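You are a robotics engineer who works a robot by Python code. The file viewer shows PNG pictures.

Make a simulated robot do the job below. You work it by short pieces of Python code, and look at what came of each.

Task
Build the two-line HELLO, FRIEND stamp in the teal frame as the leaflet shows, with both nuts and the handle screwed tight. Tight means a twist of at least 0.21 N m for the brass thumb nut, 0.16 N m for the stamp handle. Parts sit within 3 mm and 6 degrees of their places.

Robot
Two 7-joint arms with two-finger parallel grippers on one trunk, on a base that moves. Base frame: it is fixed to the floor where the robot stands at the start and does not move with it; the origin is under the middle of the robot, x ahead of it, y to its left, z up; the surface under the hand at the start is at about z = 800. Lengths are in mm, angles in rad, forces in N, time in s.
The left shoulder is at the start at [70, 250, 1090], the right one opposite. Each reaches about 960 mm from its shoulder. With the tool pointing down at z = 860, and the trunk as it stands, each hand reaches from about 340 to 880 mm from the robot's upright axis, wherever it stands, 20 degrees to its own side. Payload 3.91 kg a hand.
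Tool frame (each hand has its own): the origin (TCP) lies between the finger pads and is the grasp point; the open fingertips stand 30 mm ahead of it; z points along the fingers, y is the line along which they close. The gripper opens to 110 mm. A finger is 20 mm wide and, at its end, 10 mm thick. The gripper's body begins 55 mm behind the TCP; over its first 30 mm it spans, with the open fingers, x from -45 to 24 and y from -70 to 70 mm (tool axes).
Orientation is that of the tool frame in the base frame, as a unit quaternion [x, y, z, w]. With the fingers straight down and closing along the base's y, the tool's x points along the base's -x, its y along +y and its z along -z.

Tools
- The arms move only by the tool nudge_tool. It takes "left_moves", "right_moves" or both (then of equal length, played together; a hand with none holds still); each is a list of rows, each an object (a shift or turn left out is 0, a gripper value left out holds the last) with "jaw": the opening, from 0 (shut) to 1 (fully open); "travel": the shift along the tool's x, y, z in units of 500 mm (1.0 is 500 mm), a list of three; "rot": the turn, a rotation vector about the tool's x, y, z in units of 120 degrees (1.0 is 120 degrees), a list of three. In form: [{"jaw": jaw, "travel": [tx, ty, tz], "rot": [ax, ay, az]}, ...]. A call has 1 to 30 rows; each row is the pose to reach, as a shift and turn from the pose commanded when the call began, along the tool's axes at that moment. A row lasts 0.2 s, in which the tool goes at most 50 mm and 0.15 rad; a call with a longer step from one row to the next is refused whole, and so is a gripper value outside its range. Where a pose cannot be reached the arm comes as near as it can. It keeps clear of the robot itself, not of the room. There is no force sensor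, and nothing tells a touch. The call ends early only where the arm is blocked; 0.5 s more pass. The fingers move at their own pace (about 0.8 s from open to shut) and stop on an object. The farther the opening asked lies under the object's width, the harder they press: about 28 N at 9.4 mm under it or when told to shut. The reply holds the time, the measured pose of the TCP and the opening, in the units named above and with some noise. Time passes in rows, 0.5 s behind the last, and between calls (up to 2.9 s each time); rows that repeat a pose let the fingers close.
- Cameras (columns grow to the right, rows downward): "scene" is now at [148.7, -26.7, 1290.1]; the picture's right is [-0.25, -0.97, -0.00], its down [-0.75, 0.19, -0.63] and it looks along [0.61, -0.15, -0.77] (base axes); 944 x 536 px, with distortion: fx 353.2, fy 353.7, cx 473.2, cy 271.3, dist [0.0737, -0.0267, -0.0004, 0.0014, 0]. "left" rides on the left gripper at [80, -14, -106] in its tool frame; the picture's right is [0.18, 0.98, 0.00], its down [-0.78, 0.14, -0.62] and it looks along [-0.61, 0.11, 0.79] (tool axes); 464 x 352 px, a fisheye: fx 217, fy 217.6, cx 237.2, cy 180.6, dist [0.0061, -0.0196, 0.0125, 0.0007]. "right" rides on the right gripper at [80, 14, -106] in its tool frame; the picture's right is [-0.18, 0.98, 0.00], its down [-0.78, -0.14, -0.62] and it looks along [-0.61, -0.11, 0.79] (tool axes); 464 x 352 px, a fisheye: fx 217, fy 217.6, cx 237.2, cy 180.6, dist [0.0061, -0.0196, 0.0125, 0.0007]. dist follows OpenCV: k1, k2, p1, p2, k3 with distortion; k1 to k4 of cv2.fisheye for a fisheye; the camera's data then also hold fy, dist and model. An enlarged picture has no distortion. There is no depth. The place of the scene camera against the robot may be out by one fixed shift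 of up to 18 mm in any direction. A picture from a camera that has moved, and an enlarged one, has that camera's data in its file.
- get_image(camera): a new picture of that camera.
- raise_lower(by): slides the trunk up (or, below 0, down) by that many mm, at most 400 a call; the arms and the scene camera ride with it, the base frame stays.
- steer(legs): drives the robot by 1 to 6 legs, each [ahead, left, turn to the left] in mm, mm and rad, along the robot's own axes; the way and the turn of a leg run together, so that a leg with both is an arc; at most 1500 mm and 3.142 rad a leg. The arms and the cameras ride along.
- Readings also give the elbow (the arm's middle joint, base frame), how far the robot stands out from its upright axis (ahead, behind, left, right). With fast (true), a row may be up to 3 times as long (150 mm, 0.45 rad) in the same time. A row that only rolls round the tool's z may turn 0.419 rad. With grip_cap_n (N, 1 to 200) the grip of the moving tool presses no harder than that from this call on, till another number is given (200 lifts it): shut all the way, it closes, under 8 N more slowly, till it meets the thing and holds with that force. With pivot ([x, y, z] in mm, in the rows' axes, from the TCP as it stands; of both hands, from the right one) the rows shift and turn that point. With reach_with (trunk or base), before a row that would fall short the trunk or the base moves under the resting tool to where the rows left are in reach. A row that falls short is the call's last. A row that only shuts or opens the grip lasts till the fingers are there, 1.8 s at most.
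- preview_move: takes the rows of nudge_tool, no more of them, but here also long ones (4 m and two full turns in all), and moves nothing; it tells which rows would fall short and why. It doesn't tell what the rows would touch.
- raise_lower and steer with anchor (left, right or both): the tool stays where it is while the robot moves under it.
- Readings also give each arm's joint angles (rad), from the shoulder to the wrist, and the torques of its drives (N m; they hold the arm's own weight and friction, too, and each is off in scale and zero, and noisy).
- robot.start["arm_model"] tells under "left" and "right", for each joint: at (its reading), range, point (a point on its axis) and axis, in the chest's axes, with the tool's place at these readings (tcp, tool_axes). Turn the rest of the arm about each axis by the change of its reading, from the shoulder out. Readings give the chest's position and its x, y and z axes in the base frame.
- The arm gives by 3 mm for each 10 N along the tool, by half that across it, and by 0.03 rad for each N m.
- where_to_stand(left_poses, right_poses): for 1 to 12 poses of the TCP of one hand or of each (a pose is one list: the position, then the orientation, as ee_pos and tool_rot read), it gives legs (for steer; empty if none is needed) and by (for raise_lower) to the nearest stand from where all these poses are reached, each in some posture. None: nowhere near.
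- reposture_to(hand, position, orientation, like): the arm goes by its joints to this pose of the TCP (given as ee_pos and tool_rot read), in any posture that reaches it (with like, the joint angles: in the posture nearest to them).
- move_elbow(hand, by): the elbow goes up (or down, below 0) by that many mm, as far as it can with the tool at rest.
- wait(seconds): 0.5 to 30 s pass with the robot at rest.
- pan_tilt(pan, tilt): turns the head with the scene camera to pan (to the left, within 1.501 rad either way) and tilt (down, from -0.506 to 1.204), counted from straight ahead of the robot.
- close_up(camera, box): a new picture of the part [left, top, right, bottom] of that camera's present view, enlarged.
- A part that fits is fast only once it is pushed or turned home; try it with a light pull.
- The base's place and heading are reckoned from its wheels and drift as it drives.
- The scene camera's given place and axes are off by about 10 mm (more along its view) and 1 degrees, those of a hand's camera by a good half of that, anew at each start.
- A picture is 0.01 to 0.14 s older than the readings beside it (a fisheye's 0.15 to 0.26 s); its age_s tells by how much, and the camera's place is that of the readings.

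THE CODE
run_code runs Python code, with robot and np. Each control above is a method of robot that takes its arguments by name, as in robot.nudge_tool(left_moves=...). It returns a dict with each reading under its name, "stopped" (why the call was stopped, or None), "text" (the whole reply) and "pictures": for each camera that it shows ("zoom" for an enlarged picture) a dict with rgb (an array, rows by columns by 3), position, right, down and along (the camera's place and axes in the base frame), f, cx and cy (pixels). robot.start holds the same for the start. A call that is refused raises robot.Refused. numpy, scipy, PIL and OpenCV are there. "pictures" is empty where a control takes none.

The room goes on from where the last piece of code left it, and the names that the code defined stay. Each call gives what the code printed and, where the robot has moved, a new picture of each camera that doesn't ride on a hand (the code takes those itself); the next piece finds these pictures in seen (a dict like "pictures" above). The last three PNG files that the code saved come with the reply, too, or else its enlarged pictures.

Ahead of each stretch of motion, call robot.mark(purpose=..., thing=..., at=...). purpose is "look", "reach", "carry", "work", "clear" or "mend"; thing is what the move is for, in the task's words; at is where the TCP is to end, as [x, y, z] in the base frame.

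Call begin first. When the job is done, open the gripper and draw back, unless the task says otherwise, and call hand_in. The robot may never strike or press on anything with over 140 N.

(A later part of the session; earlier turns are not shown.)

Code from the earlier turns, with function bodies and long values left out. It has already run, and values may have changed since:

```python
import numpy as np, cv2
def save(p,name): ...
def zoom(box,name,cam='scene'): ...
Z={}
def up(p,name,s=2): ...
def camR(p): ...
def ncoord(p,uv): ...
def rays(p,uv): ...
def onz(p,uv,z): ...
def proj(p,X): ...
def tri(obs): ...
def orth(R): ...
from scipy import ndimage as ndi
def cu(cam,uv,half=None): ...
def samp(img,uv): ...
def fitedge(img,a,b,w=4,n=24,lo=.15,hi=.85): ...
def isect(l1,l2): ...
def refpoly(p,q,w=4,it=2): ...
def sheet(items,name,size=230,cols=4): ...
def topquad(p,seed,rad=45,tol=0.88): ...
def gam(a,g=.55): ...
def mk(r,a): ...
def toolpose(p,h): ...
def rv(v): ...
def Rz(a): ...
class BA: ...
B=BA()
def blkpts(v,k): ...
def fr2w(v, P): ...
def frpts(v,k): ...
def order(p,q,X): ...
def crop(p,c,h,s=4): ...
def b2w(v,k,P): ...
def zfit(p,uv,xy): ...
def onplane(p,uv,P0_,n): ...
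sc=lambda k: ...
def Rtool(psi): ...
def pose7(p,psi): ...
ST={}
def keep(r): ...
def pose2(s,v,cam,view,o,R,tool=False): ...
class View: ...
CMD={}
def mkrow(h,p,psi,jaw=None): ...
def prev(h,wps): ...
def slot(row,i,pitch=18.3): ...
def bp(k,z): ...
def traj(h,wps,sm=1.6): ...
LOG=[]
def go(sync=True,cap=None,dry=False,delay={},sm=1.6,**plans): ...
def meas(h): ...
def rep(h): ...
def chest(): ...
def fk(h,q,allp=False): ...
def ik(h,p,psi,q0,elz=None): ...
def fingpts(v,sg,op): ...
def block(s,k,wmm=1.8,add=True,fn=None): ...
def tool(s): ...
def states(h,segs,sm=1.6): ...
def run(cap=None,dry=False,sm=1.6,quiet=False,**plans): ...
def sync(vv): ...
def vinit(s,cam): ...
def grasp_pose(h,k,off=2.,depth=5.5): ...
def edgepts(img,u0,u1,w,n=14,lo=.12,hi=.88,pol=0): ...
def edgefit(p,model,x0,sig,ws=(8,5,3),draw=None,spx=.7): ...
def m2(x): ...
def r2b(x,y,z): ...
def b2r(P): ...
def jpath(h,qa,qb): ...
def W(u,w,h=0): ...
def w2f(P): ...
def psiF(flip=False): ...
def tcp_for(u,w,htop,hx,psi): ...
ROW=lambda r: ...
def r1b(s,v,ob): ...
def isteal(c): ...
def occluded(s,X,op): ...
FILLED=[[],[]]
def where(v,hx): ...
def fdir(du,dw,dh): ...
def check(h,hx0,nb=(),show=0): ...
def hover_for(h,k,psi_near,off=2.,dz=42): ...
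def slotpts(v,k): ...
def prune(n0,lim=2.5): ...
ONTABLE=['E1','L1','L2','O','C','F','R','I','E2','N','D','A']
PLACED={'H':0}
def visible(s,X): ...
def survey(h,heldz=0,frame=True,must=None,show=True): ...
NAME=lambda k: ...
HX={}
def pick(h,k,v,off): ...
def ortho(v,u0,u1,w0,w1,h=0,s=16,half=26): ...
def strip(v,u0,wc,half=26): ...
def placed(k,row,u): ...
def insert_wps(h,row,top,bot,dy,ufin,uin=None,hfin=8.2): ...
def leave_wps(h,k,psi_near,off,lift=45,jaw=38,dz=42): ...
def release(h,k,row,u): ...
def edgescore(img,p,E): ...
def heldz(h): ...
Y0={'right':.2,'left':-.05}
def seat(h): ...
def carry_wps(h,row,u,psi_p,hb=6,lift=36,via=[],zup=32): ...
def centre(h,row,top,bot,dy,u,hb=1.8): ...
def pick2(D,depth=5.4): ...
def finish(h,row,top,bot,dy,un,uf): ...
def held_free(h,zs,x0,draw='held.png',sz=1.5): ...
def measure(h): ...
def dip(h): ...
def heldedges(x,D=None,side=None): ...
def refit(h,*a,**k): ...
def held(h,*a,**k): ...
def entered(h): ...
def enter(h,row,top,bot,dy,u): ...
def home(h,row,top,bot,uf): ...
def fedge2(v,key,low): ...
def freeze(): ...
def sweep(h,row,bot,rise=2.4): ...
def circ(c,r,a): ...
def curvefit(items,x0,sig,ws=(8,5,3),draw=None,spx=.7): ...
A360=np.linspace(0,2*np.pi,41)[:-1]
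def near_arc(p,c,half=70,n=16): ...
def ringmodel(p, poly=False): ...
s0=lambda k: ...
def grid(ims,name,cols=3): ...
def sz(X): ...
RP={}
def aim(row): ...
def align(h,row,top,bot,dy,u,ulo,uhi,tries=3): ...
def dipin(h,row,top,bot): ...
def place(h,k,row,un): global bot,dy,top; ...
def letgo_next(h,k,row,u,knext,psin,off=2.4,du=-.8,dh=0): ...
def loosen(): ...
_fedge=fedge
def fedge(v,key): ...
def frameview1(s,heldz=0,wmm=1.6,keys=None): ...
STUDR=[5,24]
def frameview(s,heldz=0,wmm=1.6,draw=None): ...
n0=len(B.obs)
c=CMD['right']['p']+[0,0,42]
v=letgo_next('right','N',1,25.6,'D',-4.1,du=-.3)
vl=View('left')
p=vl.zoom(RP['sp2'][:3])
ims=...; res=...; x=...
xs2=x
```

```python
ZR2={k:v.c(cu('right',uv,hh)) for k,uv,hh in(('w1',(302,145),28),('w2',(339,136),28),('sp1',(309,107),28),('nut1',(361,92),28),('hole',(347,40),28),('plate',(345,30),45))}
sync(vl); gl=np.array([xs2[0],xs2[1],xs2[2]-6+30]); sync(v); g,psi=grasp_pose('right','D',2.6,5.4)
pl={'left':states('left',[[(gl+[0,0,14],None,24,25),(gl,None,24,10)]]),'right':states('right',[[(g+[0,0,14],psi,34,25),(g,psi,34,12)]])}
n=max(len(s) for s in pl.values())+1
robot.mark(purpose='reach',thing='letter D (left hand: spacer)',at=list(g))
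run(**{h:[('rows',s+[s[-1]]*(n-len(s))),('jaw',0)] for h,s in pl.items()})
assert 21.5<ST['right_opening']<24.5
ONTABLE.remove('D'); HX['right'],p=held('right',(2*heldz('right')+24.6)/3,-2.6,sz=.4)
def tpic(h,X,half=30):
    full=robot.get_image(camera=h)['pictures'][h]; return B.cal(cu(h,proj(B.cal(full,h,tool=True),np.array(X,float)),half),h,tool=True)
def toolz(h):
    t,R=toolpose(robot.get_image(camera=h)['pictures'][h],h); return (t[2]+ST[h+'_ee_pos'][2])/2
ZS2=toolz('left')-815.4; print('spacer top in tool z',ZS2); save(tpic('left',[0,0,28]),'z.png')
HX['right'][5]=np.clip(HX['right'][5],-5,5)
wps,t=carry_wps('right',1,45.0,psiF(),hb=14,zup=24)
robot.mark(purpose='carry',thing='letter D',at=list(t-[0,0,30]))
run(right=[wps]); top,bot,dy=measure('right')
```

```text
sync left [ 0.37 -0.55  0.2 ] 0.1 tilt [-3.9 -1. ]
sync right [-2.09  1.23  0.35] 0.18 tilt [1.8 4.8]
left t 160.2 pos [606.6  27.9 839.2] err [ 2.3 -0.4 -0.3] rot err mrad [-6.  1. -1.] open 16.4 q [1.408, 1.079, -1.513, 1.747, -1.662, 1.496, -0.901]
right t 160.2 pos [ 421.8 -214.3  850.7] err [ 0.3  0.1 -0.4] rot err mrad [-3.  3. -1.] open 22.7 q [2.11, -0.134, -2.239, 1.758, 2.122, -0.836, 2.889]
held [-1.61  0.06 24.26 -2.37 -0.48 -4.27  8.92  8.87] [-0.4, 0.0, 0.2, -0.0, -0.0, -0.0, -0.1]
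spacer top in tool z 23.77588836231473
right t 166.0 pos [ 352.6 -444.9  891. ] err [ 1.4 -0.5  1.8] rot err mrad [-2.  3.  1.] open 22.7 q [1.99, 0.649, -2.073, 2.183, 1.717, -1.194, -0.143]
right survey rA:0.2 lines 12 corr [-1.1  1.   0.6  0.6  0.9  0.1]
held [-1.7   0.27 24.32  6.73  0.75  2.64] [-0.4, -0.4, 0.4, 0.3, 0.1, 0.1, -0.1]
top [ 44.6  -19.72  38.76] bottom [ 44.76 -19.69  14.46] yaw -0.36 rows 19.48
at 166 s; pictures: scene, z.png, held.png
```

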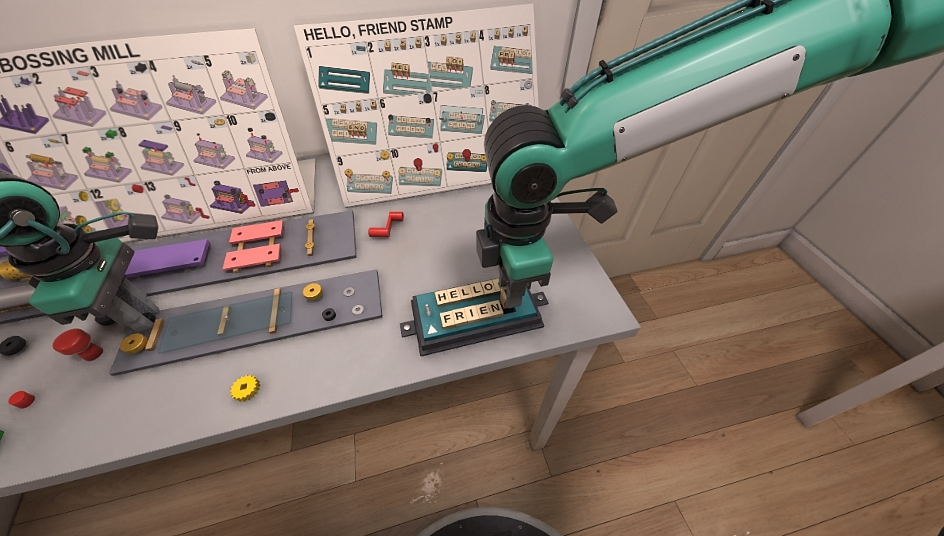

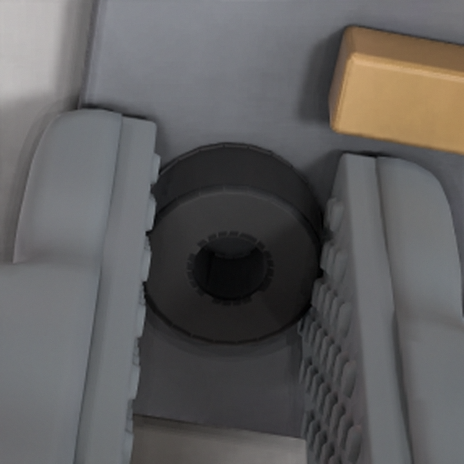

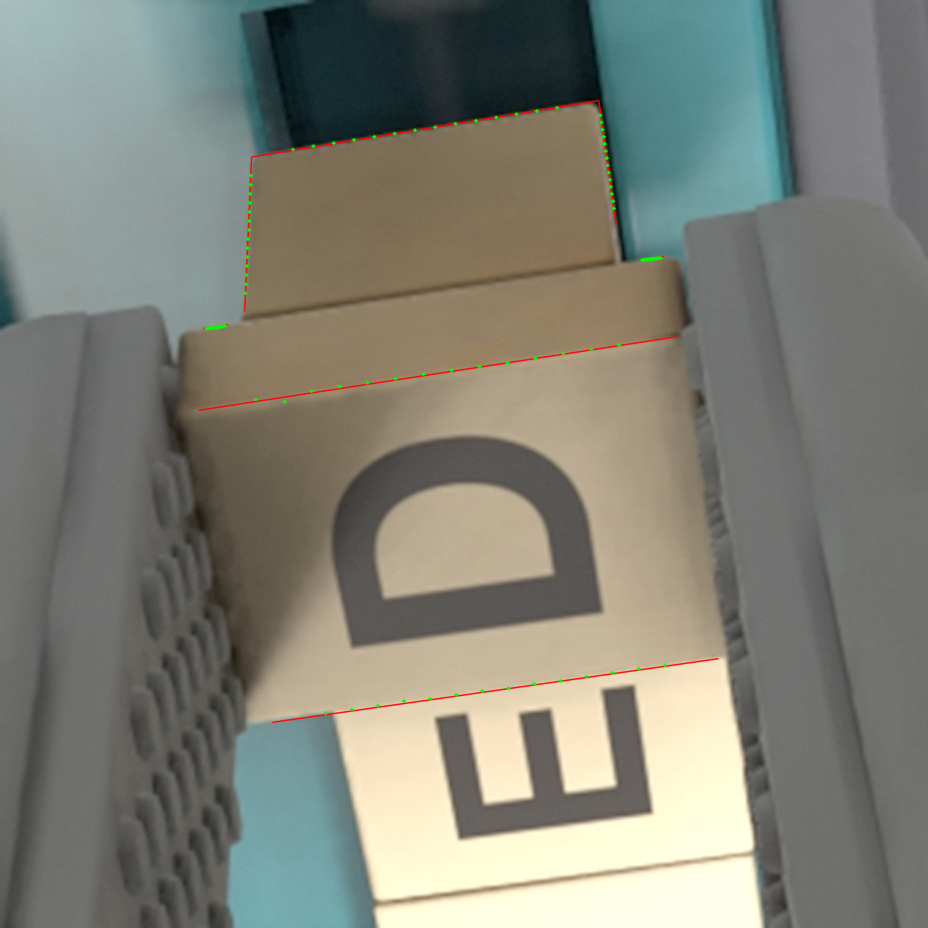

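```python
c=CMD['right']['p']; d=fdir(45.2-bot[0],aim(1)-bot[1],0)
run(right=[[(c+d+[0,0,-3],CMD['right']['psi']-dy,None,3),(c+d+[0,0,2.2-bot[2]],None,None,5)]],sm=1.0); top,bot,dy=measure('right')
top,bot,dy,ok=align('right',1,top,bot,dy,45.0,44.1,45.8)
print(ok)
if ok:
    top,bot,dy=dipin('right',1,top,bot)
    if bot[2]<-1.2 and bot[0]>44.1:
        c=CMD['right']['p']; run(right=[[(c+fdir(.3,0,-5),None,None,5),(c+fdir(.3,0,7.8-top[2]),None,None,5)]],sm=1.0); top,bot,dy=seat('right'); print(ST['right_joint torques'])
```

```text
right t 167.1 pos [ 353.2 -444.9  876.9] err [ 1.8 -0.  -0.1] rot err mrad [-1.  4.  3.] open 22.7 q [1.963, 0.648, -2.086, 2.182, 1.686, -1.18, -0.143]
right survey rA:0.3 lines 12 corr [ 0.1 -0.6  1.  -1.  -0.6 -1.2]
held [-1.7   0.03 24.33 -4.81  0.04 -5.27] [-0.4, -0.1, 0.4, 0.1, -0.0, 0.0, -0.1]
top [ 45.5  -18.58  26.58] bottom [ 45.61 -18.81   2.28] yaw 0.5 rows 19.48
right survey rA:0.5 lines 13 corr [-0.2  0.2 -1.7 -0.1  2.8  1.7]
held [-1.66 -0.03 24.36 -5.58 -3.05 -0.04] [0.1, -0.5, -0.0, -0.0, -0.0, -0.0, 0.1]
top [ 44.87 -18.74  24.8 ] bottom [ 44.97 -18.84   0.5 ] yaw -0.17 rows 19.48
right survey rA:0.3 lines 13 corr [-0.8 -0.4 -1.4 -0.5  0.2 -1.6]
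held [-1.67 -0.01 24.37 -4.6  -3.05  0.12] [0.0, -0.2, -0.1, -0.0, -0.0, -0.0, 0.0]
top [ 45.54 -19.06  25.12] bottom [ 45.63 -19.09   0.82] yaw -0.34 rows 19.48
True
torque change [ 0.9  0.3  0.2  0.6 -0.1  0.1  0.1]
top [ 44.95 -19.16  22.42] bottom [ 45.08 -19.19  -1.88] yaw -0.27 rows 19.48
right t 169.6 pos [ 351.6 -444.5  858.3] err [ 1.2 -0.2 -0.5] rot err mrad [-8. -3.  3.] open 22.7 q [1.934, 0.637, -2.103, 2.183, 1.634, -1.161, -0.108]
top [ 45.9  -19.8    9.72] bottom [ 46.03 -19.84 -14.58] yaw -0.35 rows 19.48
[18.75, -2.1, 7.63, -1.51, 0.01, 0.22, 0.08]
at 170 s; pictures: scene, held.png, seat.png
```

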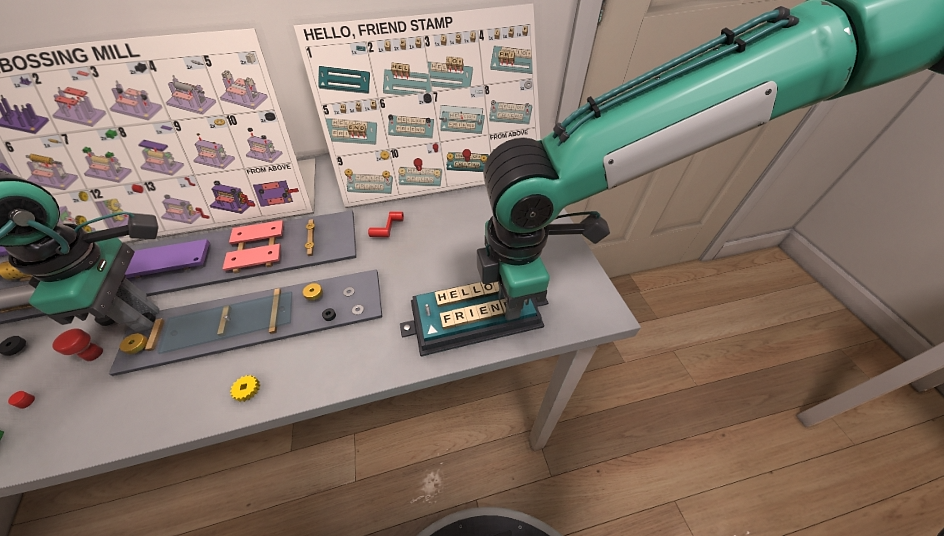

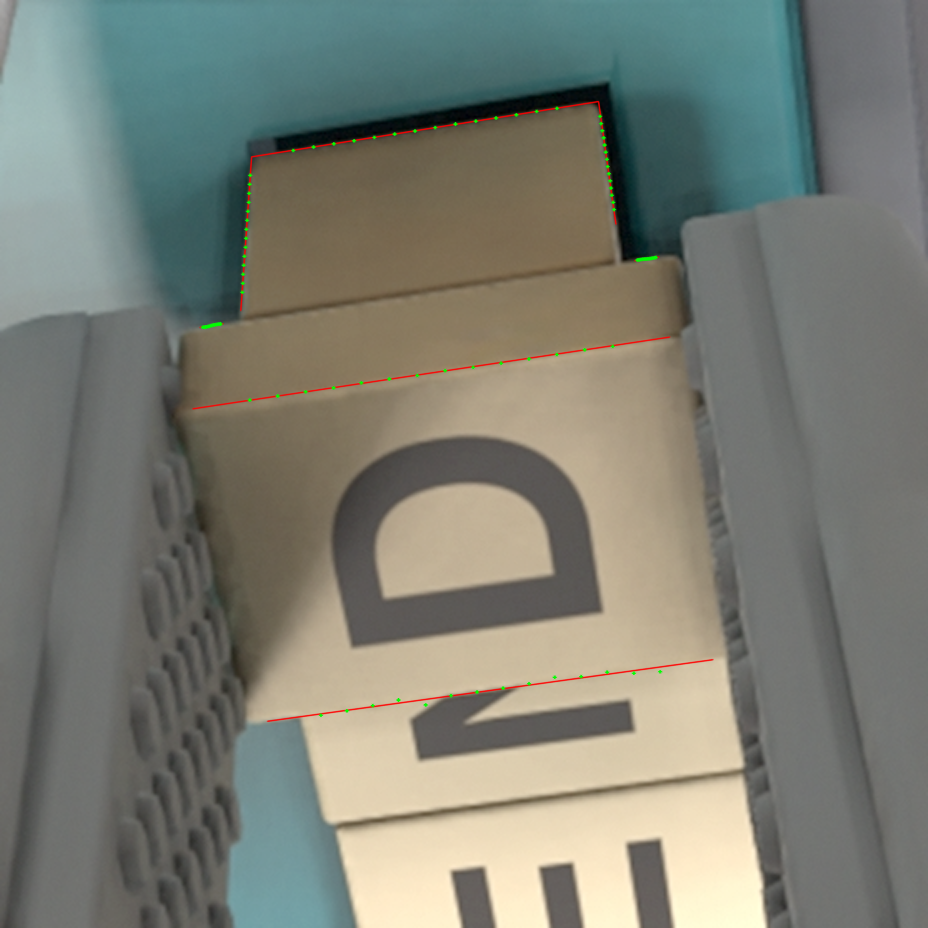

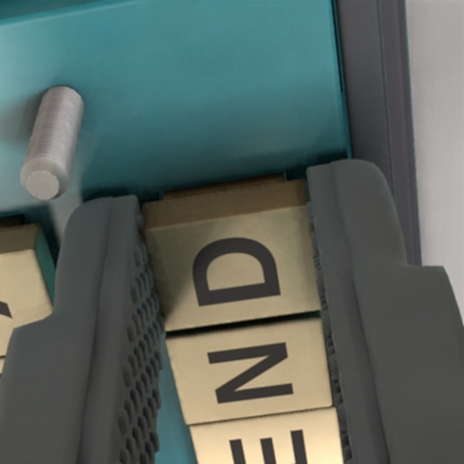

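```python
v_st=survey('right',52,show=False); PST=v_st.c(v_st.zoom(W(71,0,15),minh=28))
c=CMD['right']['p']; hs=np.array([*RP['sp1'][:2],815.4-6+30+40])
plan=dict(right=[('jaw',30),[(c+[0,0,44],None,None,30),(hs+[0,0,22],166,30,47),(hs,166,30,25)]])
robot.mark(purpose='reach',thing='spacer',at=list(hs-[0,0,40])); run(**plan)
FILLED[1].append(45.); placed('D',1,45.); loosen(); B.pr['p_D'][1][:2]=[1.5,.4]
vs=survey('scene'); B.show(['p_'+k for k in PLACED]); save(vs.zoom(np.array([W(-70,30,0),W(70,-20,0)]),1.1),'z.png')
def studmodel(p,sg):
    def m(x):
        u,w,h,r,R=x; T=W(sg*u,w,h); b=W(sg*u,w,0); d=(T-p['position'])[:2]; n=np.array([-d[1],d[0],0])/np.linalg.norm(d); hs_=np.linspace(3,h-3,10)[:,None]*[0,0,1]
        return [circ(T,r,A360[::2]),b+hs_+n*R,b+hs_-n*R,circ(b,R,near_arc(p,b,60,8))]
    return m
IM=[]; STUD={}
for sg,ps in((1,[PST,vs.c(vs.zoom(W(71,0,11))),s0('f')]),(-1,[vs.c(vs.zoom(W(-71,0,11))),s0('f')])):
    x,res,ims=curvefit([(p,studmodel(p,sg)) for p in ps],[71,0,22,2.3,3],[1,1,1,.5,.3],(6,4,3)); print(sg,x,res); IM+=ims; STUD[sg]=x
grid(IM,'ring.png')
```

```text
right t 172.4 pos [ 485.4 -205.7  878.6] err [ 3.1 -0.4 -0.8] rot err mrad [-1.  2. -1.] open 30.0 q [1.831, -0.017, -1.925, 1.541, 1.855, -1.23, -0.11]
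scene survey sA:0.1 spH:0.1 spE1:0.3 spL1:0.3 spL2:0.2 spO:0.9 spC:0.3 spF:0.1 spR:0.3 spI:0.2 spE2:0.2 spN:0.2 spD:0.1 lines 24 corr [-0.1  0.2  0.2  0.1  0.4  0.3]
p_H [-46.177  19.786   7.812   0.199] +- [0.133 0.126 0.05  0.249]
p_E1 [-28.236  19.816   7.883   0.198] +- [0.129 0.124 0.05  0.251]
p_L1 [-10.26   19.86    7.963   0.171] +- [0.126 0.123 0.049 0.252]
p_L2 [ 7.662 19.8    8.08  -0.093] +- [0.122 0.122 0.049 0.251]
p_O [25.945 19.746  7.953 -0.309] +- [0.138 0.136 0.05  0.265]
p_C [44.469 19.803  7.956  0.219] +- [0.124 0.128 0.049 0.254]
p_F [-46.162 -19.739   7.983  -0.032] +- [0.132 0.122 0.05  0.245]
p_R [-28.163 -19.18    8.021  -0.04 ] +- [0.127 0.12  0.05  0.247]
p_I [-10.39  -19.286   8.001  -0.085] +- [0.123 0.118 0.05  0.247]
p_E2 [  7.618 -19.515   7.995  -0.184] +- [0.12  0.119 0.05  0.247]
p_N [ 25.595 -19.284   8.004  -0.169] +- [0.119 0.121 0.05  0.249]
p_D [ 45.005 -19.601   7.999  -0.031] +- [0.129 0.146 0.05  0.248]
1 [70.889 -0.023 21.963  2.798  2.853] [[0.8, 1.6, 0.2, 1.0], [0.8, 0.3, 0.5, 1.2], [0.6, 0.3, 0.3, 1.6]]
-1 [70.636  0.268 22.846  1.967  2.856] [[0.1, 0.6, 0.2, 0.4], [0.3, 0.1, 0.3, 0.5]]
at 172 s; pictures: scene, z.png, ring.png
```

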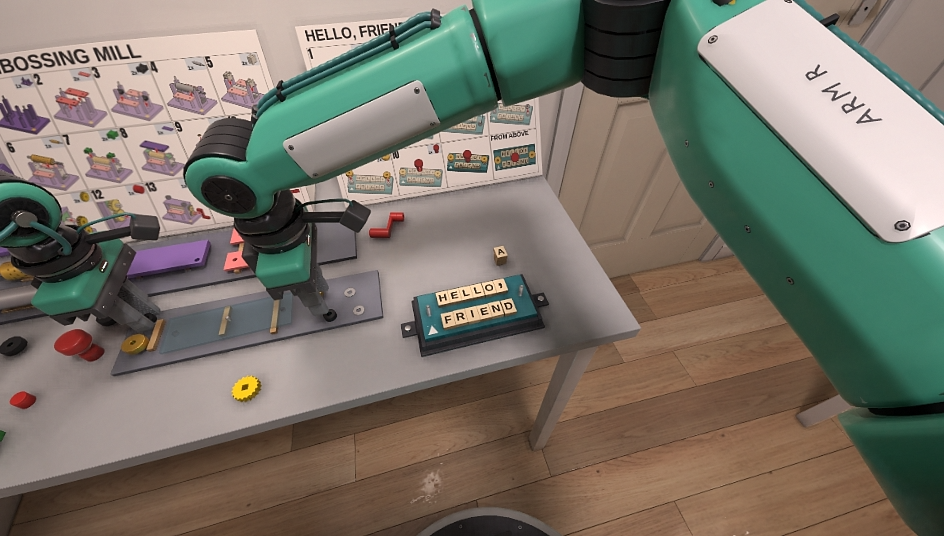

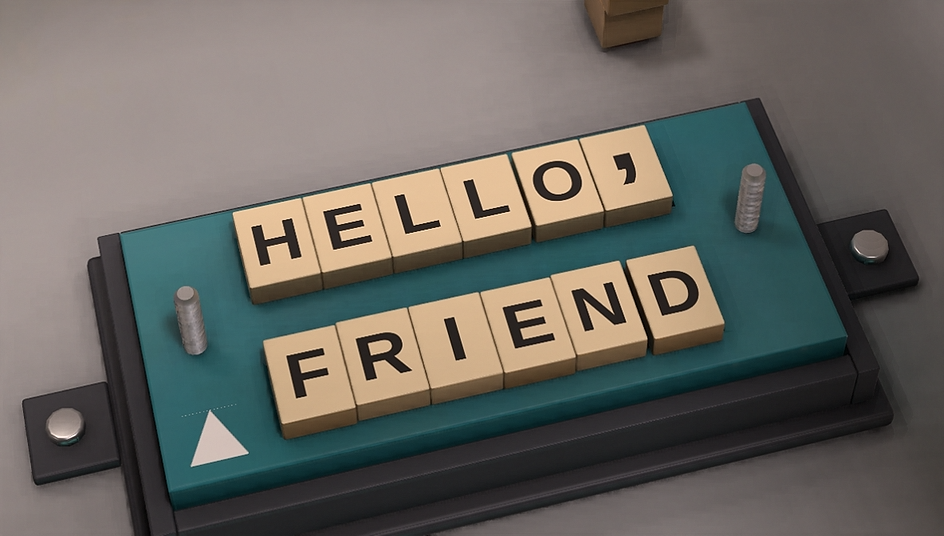

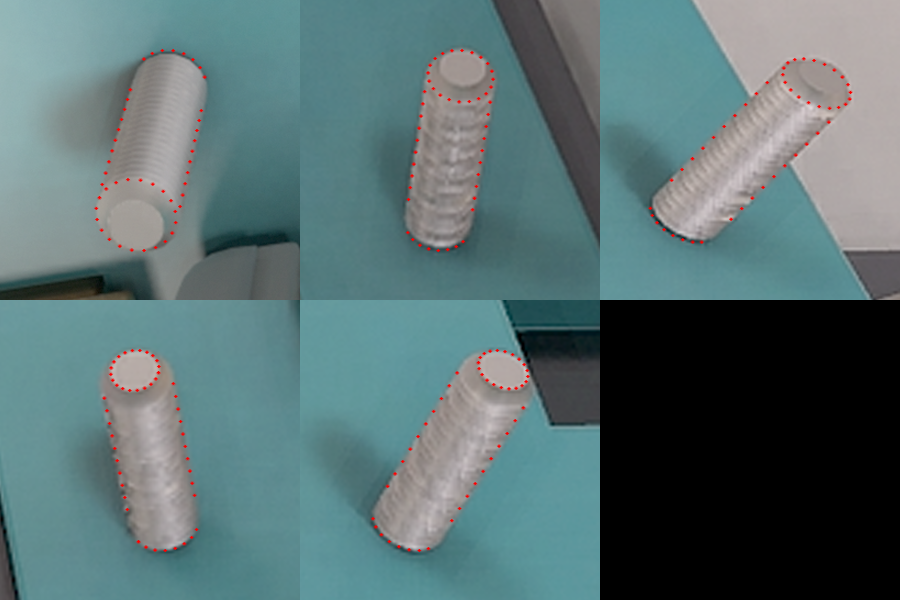

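```python
US=70.8; HS=23.
v=survey('right'); p=v.c(v.zoom(RP['sp1'][:3]))
x,res,ims=curvefit([(p,ringmodel(p))],np.r_[RP['sp1'][:2],815.3,8.9,3.55,8.3],[3,3,.5,.05,.05,.2],(25,12,5,3),400); print(x,res)
sync(v); g=np.array([x[0],x[1],x[2]-5.8+30]); robot.mark(purpose='reach',thing='spacer',at=list(g))
run(right=[[(g+[0,0,14],None,26,25),(g,None,26,10)],('hold',1),('jaw',0)])
def heldring(h,z,R,r,H,x0=None,sz=.3,wide=True,outer=True):
    "ring in the tool frame: centre of its top face x,y,z, tilt rx,ry"
    p=tpic(h,[0,0,z+4]); cam=p['position']
    def m(x):
        Rm=rv(np.array([x[3],x[4],0])/1000); T=lambda P:P@Rm.T+x[:3]; a=np.radians(np.linspace(-45,45,14)); o=np.zeros(3)
        L=[T(circ(o,r,A360))]
        if outer: L+=[T(circ(o,R,a)),T(circ(o,R,a+np.pi))]
        if H>3: L+=[T(circ([0,0,H],R,a))]
        return L
    img=ndi.gaussian_filter((p['rgb'].astype(float)/255)**.6*255,(1,1,0))
    def score(x):
        s=0
        for P in m(x):
            u=proj(p,P); t=np.gradient(u,axis=0); t/=np.linalg.norm(t,axis=1,keepdims=True); nr=np.c_[-t[:,1],t[:,0]]; s+=np.sqrt(np.linalg.norm(samp(img,u+2*nr)-samp(img,u-2*nr),axis=1)).mean()
        return s
    if x0 is None:
        C=[np.array([a,b,z,0,0]) for a in np.arange(-5,5,.2) for b in(Y0[h]-.3,Y0[h],Y0[h]+.3)]; x0=C[int(np.argmax([score(c) for c in C]))]
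    x,res,ims=curvefit([(p,m)],x0,[1,.6,sz,15,15],(6,4,3),460); print('held ring',x.round(2),res); return x,ims[0]
HR_={}
HR_['right'],im1=heldring('right',toolz('right')-x[2],8.92,3.55,8.3); HR_['left'],im2=heldring('left',ZS2,8.92,3.55,8.3); grid([im1,im2],'ring.png',2)
def ring_wps(h,sg,hbot,H,psi,lift=None,zc=None):
    hx=HR_[h]; t=tcp_for(sg*US,0,hbot+H,hx,psi); c=CMD[h]['p']; zc=zc or t[2]+16
    return [([c[0],c[1],min(zc,c[2]+40)],None,None,25),([*(c[:2]+.25*(t[:2]-c[:2])),zc],None,None,47),([t[0],t[1],zc],psi,None,47),(t,psi,None,10)],t
wps,t=ring_wps('right',1,HS+5,8.3,psiF())
robot.mark(purpose='carry',thing='spacer',at=list(t-[0,0,28])); run(right=[wps])
v=survey('right',34); up(v.p,'hr.png'); save(tpic('right',[0,0,36],40),'z.png')
def rwhere(v,hx,H,sg):
    t,R=v.tool(); top=t+R@hx[:3]; bot=top+R@rv(np.array([hx[3],hx[4],0])/1000)@[0,0,H]; b=w2f(bot)-[sg*US,0,0]
    print('ring bottom from stud axis (u,w,h)',b.round(2)); return b
b=rwhere(v,HR_['right'],8.3,1)
```

```text
right survey  lines 0 corr [0. 0. 0. 0. 0. 0.]
[ 484.097 -205.098  814.558    8.777    3.531    8.087] [[0.8, 0.4, 0.3]]
sync right [ 3.2   1.47 -1.04] -0.01 tilt [-2.4 -0.9]
right t 174.0 pos [ 484.2 -206.6  838.6] err [ 0.1 -1.5 -0.2] rot err mrad [-4. -1.  1.] open 15.9 q [1.782, -0.031, -1.976, 1.539, 1.806, -1.178, -0.089]
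held ring [-2.54 -0.2  24.36 -6.05 12.98] [[0.6, 2.1, 0.2, 0.5]]
held ring [-1.07 -0.06 23.58  8.47 15.98] [[0.4, 0.6, 0.4, 0.4]]
right t 176.5 pos [ 360.8 -477.8  887.4] err [-2.4 -2.8  0.1] rot err mrad [2. 4. 4.] open 15.8 q [1.988, 0.724, -2.094, 2.157, 1.709, -1.208, -0.244]
odd shape A 1.56
right survey  lines 6 corr [-0.6  0.2  0.1  0.1  0.3  0.1]
ring bottom from stud axis (u,w,h) [ 2.04 -2.48 30.3 ]
at 177 s; pictures: scene, ring.png, hr.png, z.png
```

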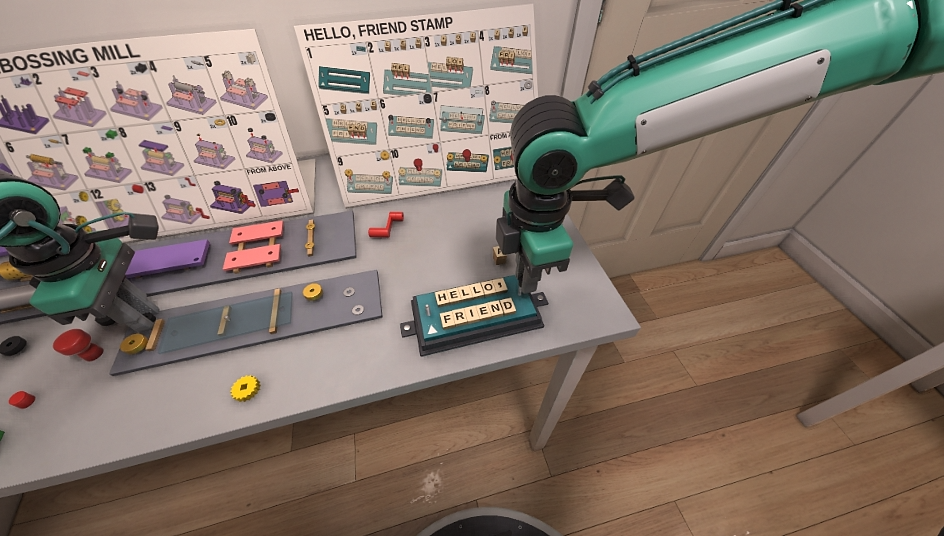

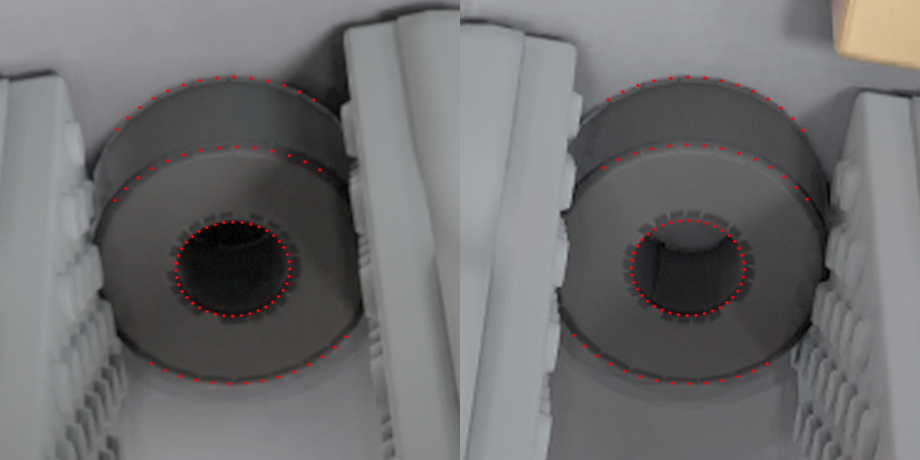

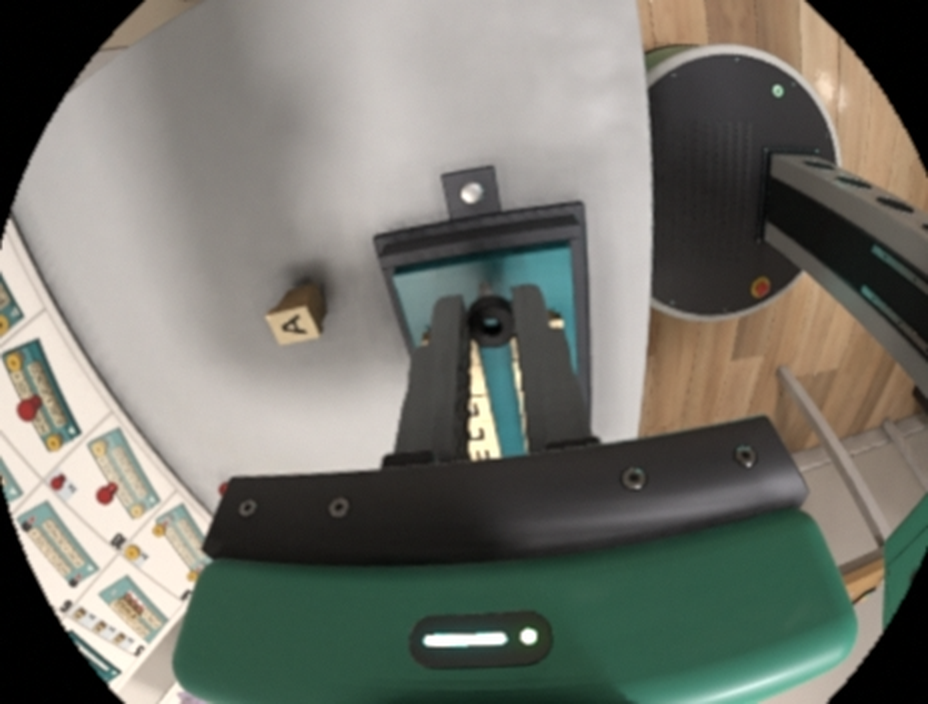

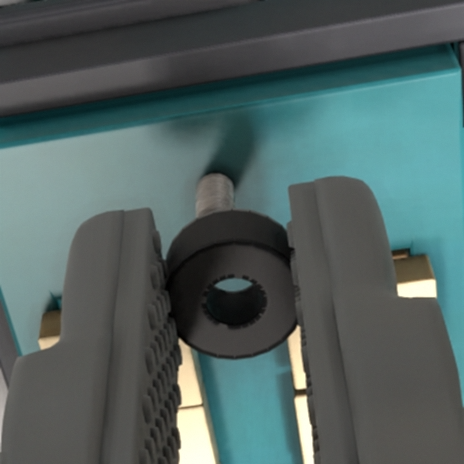

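```python
# fixture screw heads, from the scene views
SCREW={}; IM=[]
for sg,uv in((1,(852,265)),(-1,(49,276))):
    p0=s0('f'); X=onz(p0,uv,806); x0=w2f(X)
    ps=[p0,vs.c(vs.zoom(X))] if False else [p0,Z.get('none',None)]
    p1=B.cal(Z['rfr2'],'right','v_r0'); uv1={1:(11,298),-1:(322,325)}[sg]
    X,e=tri([(p0,uv),(p1,uv1)]); print(sg,w2f(X),e); SCREW[sg]=np.r_[w2f(X),4.3]
def seg(a,b,n=12): return np.array([W(*(np.array(a)+t*(np.array(b)-np.array(a)))) for t in np.linspace(0,1,n)])
def landmarks(v,sg,stud_from=0.,stud_to=21,extra=True):
    c=v.c(); L,Wd=168/2,76.1/2; C=[]
    for s in(1,-1): C.append(seg((sg*(L-3),s*Wd,0),(sg*40,s*Wd,0),16))
    C.append(seg((sg*L,-Wd+3,0),(sg*L,Wd-3,0),20))
    b=W(sg*US,0,0); d=(b-c['position'])[:2]; n=np.array([-d[1],d[0],0])/np.linalg.norm(d); hs_=np.linspace(stud_from+1,stud_to,16)[:,None]*[0,0,1]
    if stud_to>stud_from+2: C+=[b+hs_+n*2.86,b+hs_-n*2.86]
    if stud_from==0: C.append(circ(b,2.86,near_arc(c,b,70,10)))
    if extra:
        X=blkpts(B.v,'A')
        if visible(v,X): C+=[X[i]+np.linspace(.15,.85,6)[:,None]*(X[(i+1)%4]-X[i]) for i in range(4)]
    return C
def refine_view(v,C,hide=lambda X:False,ws=(16,8,4,3),name='lm.png'):
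    c=v.c(); t,R=v.tool(); groups=[]
    for P in C:
        u=proj(c,P); ok=np.array([not occluded(v,x,ST[v.cam+'_opening']) and not hide(x) for x in P])&(u[:,0]>8)&(u[:,0]<456)&(u[:,1]>8)&(u[:,1]<344)
        lab,n=ndi.label(ok)
        for i in range(1,n+1):
            Q=P[lab==i]
            if len(Q)<3: continue
            for g in groups:
                uu=proj(g[0],Q)
                if ((uu>20)&(uu<444)).all(): g[1].append(Q); break
            else: groups.append((v.c(v.zoom(Q,1.5,34)),[Q]))
    mv=lambda x,Q:t+(Q-t-x[:3])@rv(x[3:]/1000)
    x,res,ims=curvefit([(p,(lambda x,Qs=Qs:[mv(x,Q) for Q in Qs])) for p,Qs in groups],np.zeros(6),[.8]*3+[2.]*3,ws,310,spx=1.0)
    B.v[v.id]=B.v[v.id]+x; B.fixed.add(v.id); print('view',x.round(2),res); grid(ims,name); return x
def hide_ring(v,hx,R,H):
    t,Rm=v.tool(); o=(v.c()['position']-t)@Rm
    def f(X):
        P=o+np.linspace(.5,1,120)[:,None]*((X-t)@Rm-o); return ((np.hypot(P[:,0]-hx[0],P[:,1]-hx[1])<R+1.5)&(P[:,2]>hx[2]-1)&(P[:,2]<hx[2]+H+1)).any()
    return f
def rmeasure(h,sg,R,H,**k):
    v=View(h); v.heldz=0; refine_view(v,landmarks(v,sg,**k),hide_ring(v,HR_[h],R,H)); return rwhere(v,HR_[h],H,sg)
HR_['right'],im=heldring('right',24.36,8.92,3.55,8.3,sz=.1)
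b=rmeasure('right',1,9,8.3)
```

```text
1 [106.495  -0.256 -20.948] [0.2, 0.2]
-1 [-106.82     0.463  -22.154] [0.1, 0.1]
held ring [ -2.49  -0.04  24.39   7.05 -13.97] [[0.6, 0.3, 0.5, 1.7]]
view [-1.09 -1.62 -0.67 -0.04  1.73  1.27] [[0.8], [0.3], [2.0, 0.8, 0.9, 0.2], [0.4, 0.1, 0.4, 0.3]]
ring bottom from stud axis (u,w,h) [ 3.72 -2.6  29.5 ]
at 177 s; pictures: lm.png
```

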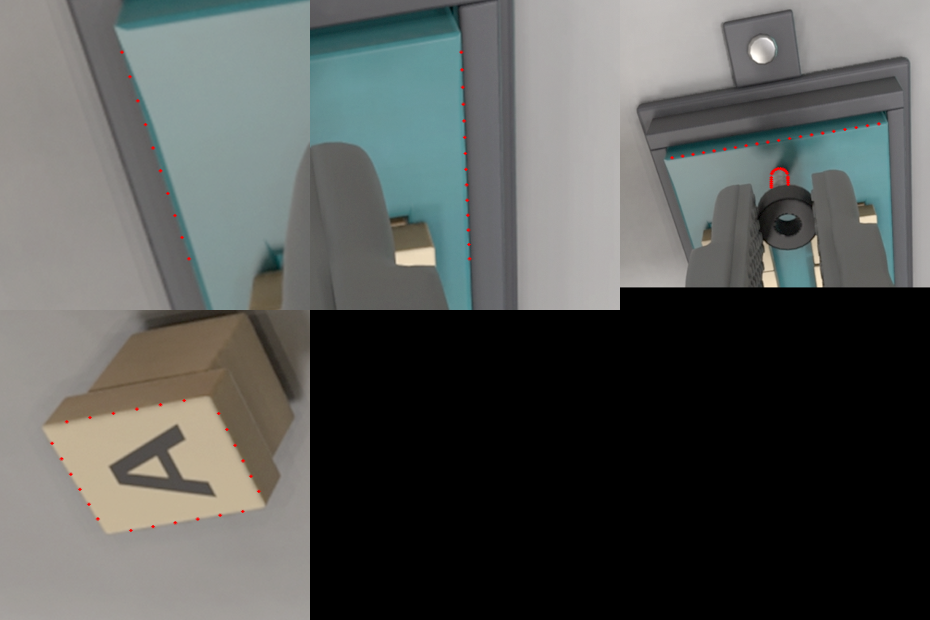

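```python
def landmarks(v,sg,stud_from=0.,stud_to=21,extra=True,sides=True):
    c=v.c(); L,Wd=168/2,76.1/2; C=[]
    b=W(sg*US,0,0); d=(b-c['position'])[:2]; n=np.array([-d[1],d[0],0])/np.linalg.norm(d); hs_=np.linspace(stud_from+1,stud_to,24)[:,None]*[0,0,1]
    if stud_from==0: C.append(circ(b,2.86,near_arc(c,b,70,14)))
    if stud_to>stud_from+2: C+=[b+hs_+n*2.86,b+hs_-n*2.86]
    if sides:
        for s in(1,-1): C.append(seg((sg*(L-3),s*Wd,0),(sg*40,s*Wd,0),16))
    if extra:
        X=blkpts(B.v,'A')
        if visible(v,X): C+=[X[i]+np.linspace(.15,.85,6)[:,None]*(X[(i+1)%4]-X[i]) for i in range(4)]
    return C
def ring_align(h,sg,R,H,b,tol=.45,tries=3,htop=HS,**k):
    last=np.zeros(2)
    for i in range(tries+1):
        e=-b[:2]
        if np.hypot(*e)<tol and b[2]<htop+3: return b,True
        if i==tries: break
        extra=np.where((last*e<0)&(abs(e)>.3),.5*np.sign(e),0); dz=htop+1.6-b[2] if b[2]>htop+2.4 else 0
        run(**{h:[[(CMD[h]['p']+fdir(*(e+extra),dz),None,None,3.5)]]},sm=1.0,quiet=True); last=e; b=rmeasure(h,sg,R,H,**k)
    return b,False
def tq(h): return (np.array(ST[h+'_joint torques'])-LOG[-2][h+'_joint torques']).round(1)
HR_['right'][3:]=0; HR_['left'][3:]=0
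b=rmeasure('right',1,9,8.3); b,ok=ring_align('right',1,9,8.3,b); print(ok)
if ok:
    run(right=[[(CMD['right']['p']+fdir(-b[0]*.5,-b[1]*.5,HS-4.5-b[2]),None,None,3)]],sm=1.0); print(tq('right')); b=rmeasure('right',1,9,8.3); dip('right')
```

```text
view [-1.12 -1.55 -0.7  -0.25  1.43  0.94] [[0.4, 1.3, 0.2], [0.9], [0.2], [0.3, 0.1, 0.3, 0.2]]
ring bottom from stud axis (u,w,h) [ 3.78 -2.69 29.47]
view [-0.78 -0.48 -0.58  0.14  1.39  0.87] [[0.4, 1.2, 0.3], [0.5], [0.1], [0.4, 0.1, 0.3, 0.1]]
ring bottom from stud axis (u,w,h) [-1.63  0.06 23.95]
view [-0.    0.85  0.45  0.61  1.09  2.01] [[0.2], [0.6], [0.2], [0.3, 0.2, 0.5, 0.2]]
ring bottom from stud axis (u,w,h) [ 0.31  0.58 23.76]
view [-0.56 -0.91 -1.23 -0.07  1.11  0.5 ] [[0.2, 0.9, 1.0], [0.5], [0.1], [0.4, 0.1, 0.2, 0.1]]
ring bottom from stud axis (u,w,h) [ 0.83  0.84 22.8 ]
False
at 179 s; pictures: scene, lm.png
```

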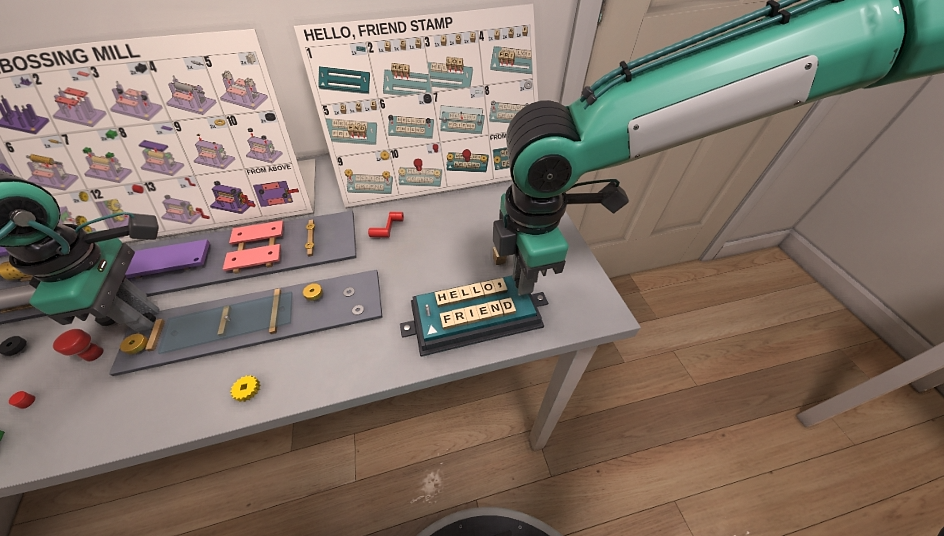

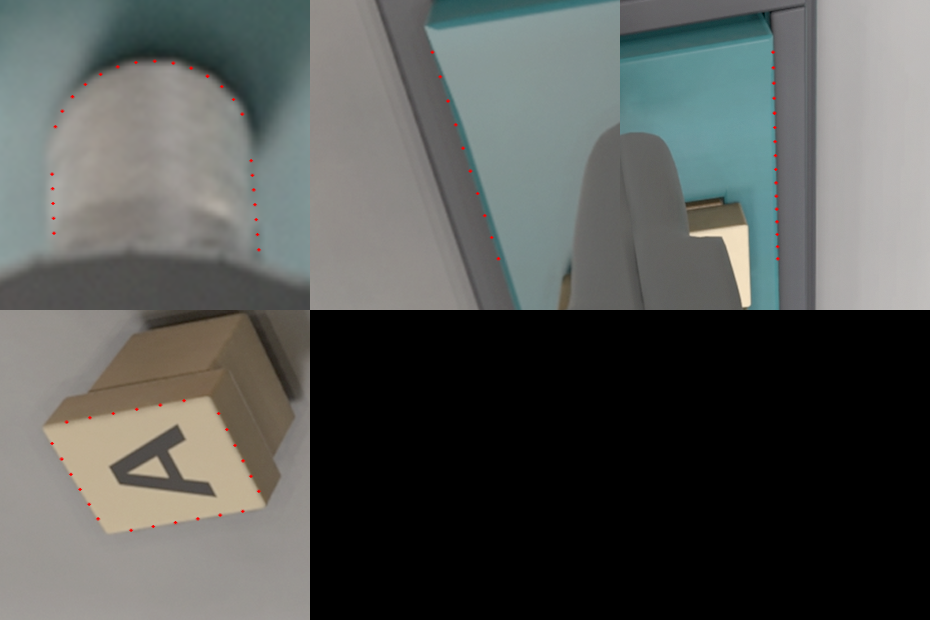

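```python
c=CMD['right']['p']
run(right=[[(c+fdir(-.6,-.7,0),None,None,1.5),(c+fdir(-.6,-.7,-4.5),None,None,2.5)]],sm=1.0); print(tq('right')); b=rmeasure('right',1,9,8.3); dip('right')
```

```text
right t 179.6 pos [ 364.3 -475.1  878.8] err [-1.  -2.8  0.8] rot err mrad [2. 4. 4.] open 15.8 q [1.967, 0.71, -2.096, 2.147, 1.691, -1.197, -0.236]
[-0.8  1.  -0.1 -0.1  0.   0.1 -0. ]
view [-1.63 -0.37  1.83  0.32  1.43  1.49] [[0.2], [0.8], [0.3], [0.2, 0.0, 0.4, 0.2]]
ring bottom from stud axis (u,w,h) [-0.6  -0.86 20.84]
at 180 s; pictures: scene, lm.png, seat.png
```

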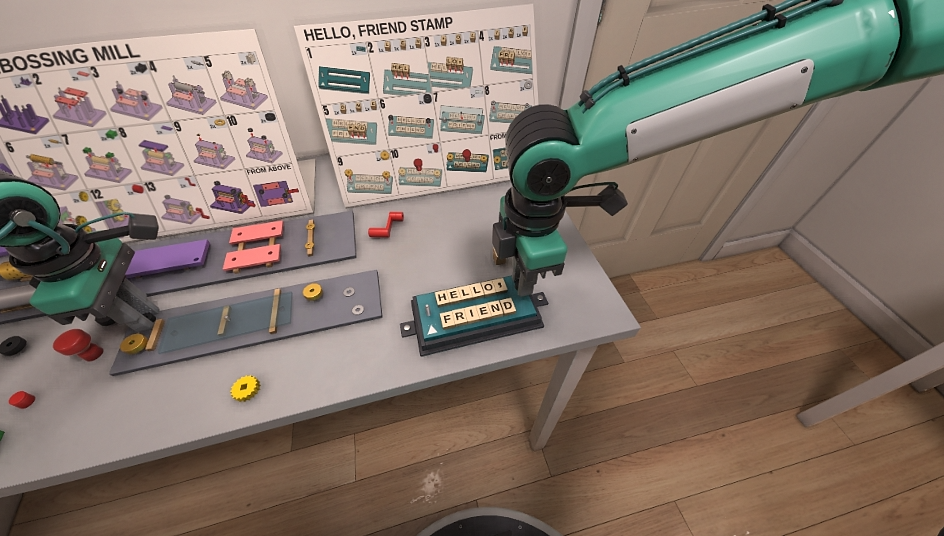

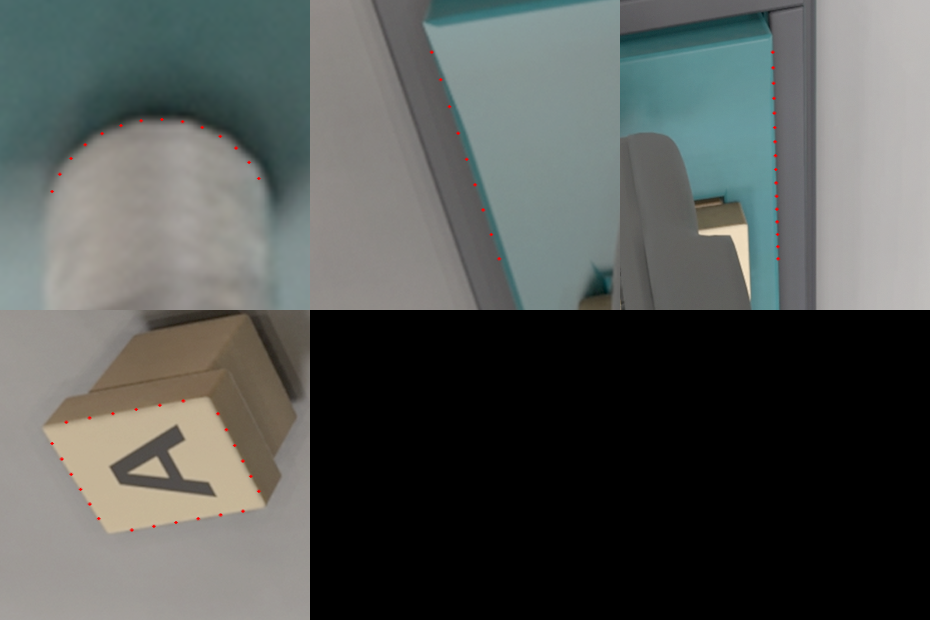

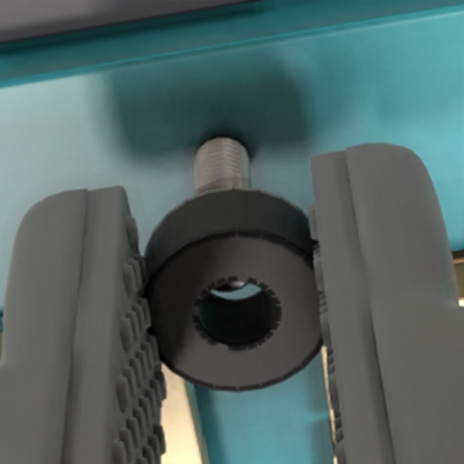

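```python
def load(h,ref):
    "upward force on the tool (N), from the change of the shoulder and elbow torques"
    q=np.array(ST[h+'_joint angles']); J=np.array([(fk(h,q+np.eye(7)[i]*1e-4)[0]-fk(h,q)[0])/1e-4/1000 for i in range(7)])
    d=np.array(ST[h+'_joint torques'])-ref; w=np.array([.4,.5,1.5,1,1,1,1]); F=-np.linalg.lstsq(J*w[:,None],d*w,rcond=None)[0]; return F.round(1)
ref=np.array(ST['right_joint torques']); c=CMD['right']['p']
run(right=[[(c+fdir(.5,.6,-5),None,None,3)]],sm=1.0); F=load('right',ref); print(F)
if F[2]<5:
    run(right=[[(c+fdir(.5,.6,-20.0),None,None,6)]],sm=1.0); print(load('right',ref)); dip('right')
    print('ring bottom by readings',toolz('right')-HR_['right'][2]-8.3-B.v['frame'][2])
```

```text
right t 180.4 pos [ 363.8 -475.5  872.8] err [-1.9 -2.5 -0.2] rot err mrad [2. 4. 4.] open 15.8 q [1.957, 0.71, -2.1, 2.147, 1.679, -1.19, -0.234]
[ 0.3 -0.8  0.7]
right t 181.5 pos [ 363.1 -474.1  858.5] err [-2.6 -1.1  0.5] rot err mrad [2. 4. 4.] open 15.8 q [1.929, 0.703, -2.112, 2.143, 1.646, -1.175, -0.22]
[ 1.6  0.3 -0.9]
ring bottom by readings -0.5675100877127761
at 182 s; pictures: scene, seat.png
```

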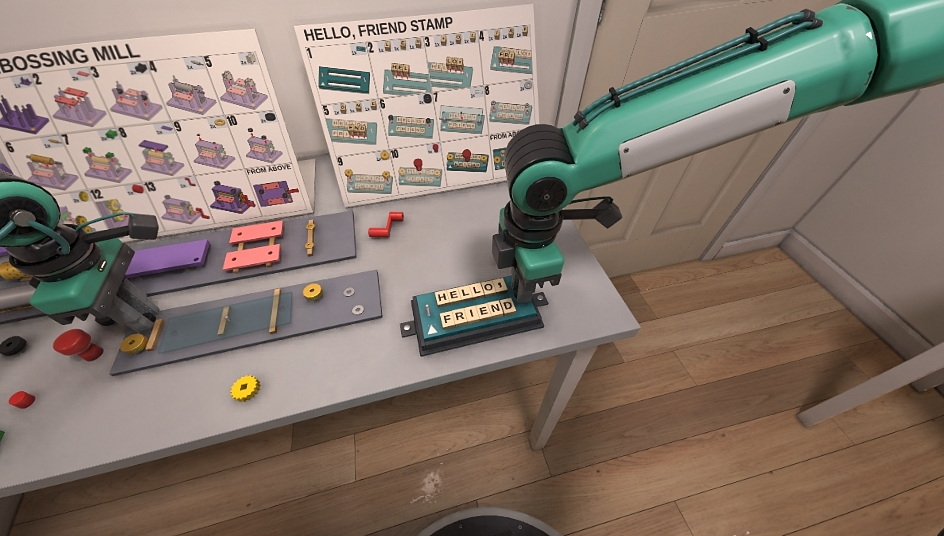

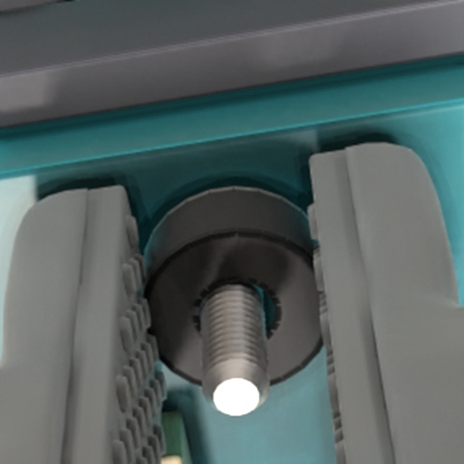

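```python
def landmarks(v,sg,stud_from=0.,stud_to=21,extra=True,sides=True):
    c=v.c(); L,Wd=168/2,76.1/2; C=[]
    b=W(sg*US,0,0); d=(b-c['position'])[:2]; n=np.array([-d[1],d[0],0])/np.linalg.norm(d); hs_=np.linspace(stud_from+1,stud_to,24)[:,None]*[0,0,1]
    if stud_from==0: C.append(circ(b,2.86,near_arc(c,b,70,14)))
    if stud_to>stud_from+2: C+=[b+hs_+n*2.86,b+hs_-n*2.86]
    if sides:
        for s in(1,-1):
            for a,e in(((81,40),) if sg>0 else((-81,-40),(-38,0),(2,40))): C.append(seg((a,s*Wd,0),(e,s*Wd,0),12))
    if sg<0: C.append(circ(W(US,0,HS-.1),1.97,A360[::2]))
    if extra:
        X=blkpts(B.v,'A')
        if visible(v,X): C+=[X[i]+np.linspace(.15,.85,6)[:,None]*(X[(i+1)%4]-X[i]) for i in range(4)]
    return C
c=CMD['right']['p']
wl,t=ring_wps('left',-1,HS+4,8.3,psiF())
plan=dict(right=[('jaw',26),[(c+[0,0,42],None,None,30),(r2b(560,-390,910),166,30,47)]],left=[('hold',1),wl])
run(dry=True,**plan); robot.mark(purpose='carry',thing='spacer',at=list(t-[0,0,27])); run(**plan)
HR_['left'],im=heldring('left',23.6,8.92,3.55,8.3,sz=.1); HR_['left'][3:]=0
b=rmeasure('left',-1,9,8.3); dip('left')
```

```text
15 rows every row is in reach
right t 185.9 pos [ 395.7 -716.4  909.5] err [-2.5 -0.8 -0.5] rot err mrad [ 4. -2.  2.] open 29.3 q [2.061, 1.087, -2.171, 1.826, 1.745, -1.358, -0.922]
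left t 185.9 pos [ 398.5 -335.8  886.6] err [0.1 0.5 1. ] rot err mrad [ 3. -0. -1.] open 16.3 q [1.492, 0.297, -1.522, 1.906, -1.635, 1.621, 0.031]
held ring [ -1.04  -0.05  23.62   1.52 -14.35] [[0.4, 1.0, 0.3, 2.0]]
view [-0.87 -1.19  2.31 -1.61  0.44 -0.91] [[0.2, 0.9, 1.6], [0.1], [0.2], [0.1], [2.7], [0.4], [0.1]]
ring bottom from stud axis (u,w,h) [ 2.28 -0.79 29.  ]
at 186 s; pictures: scene, lm.png, seat.png
```

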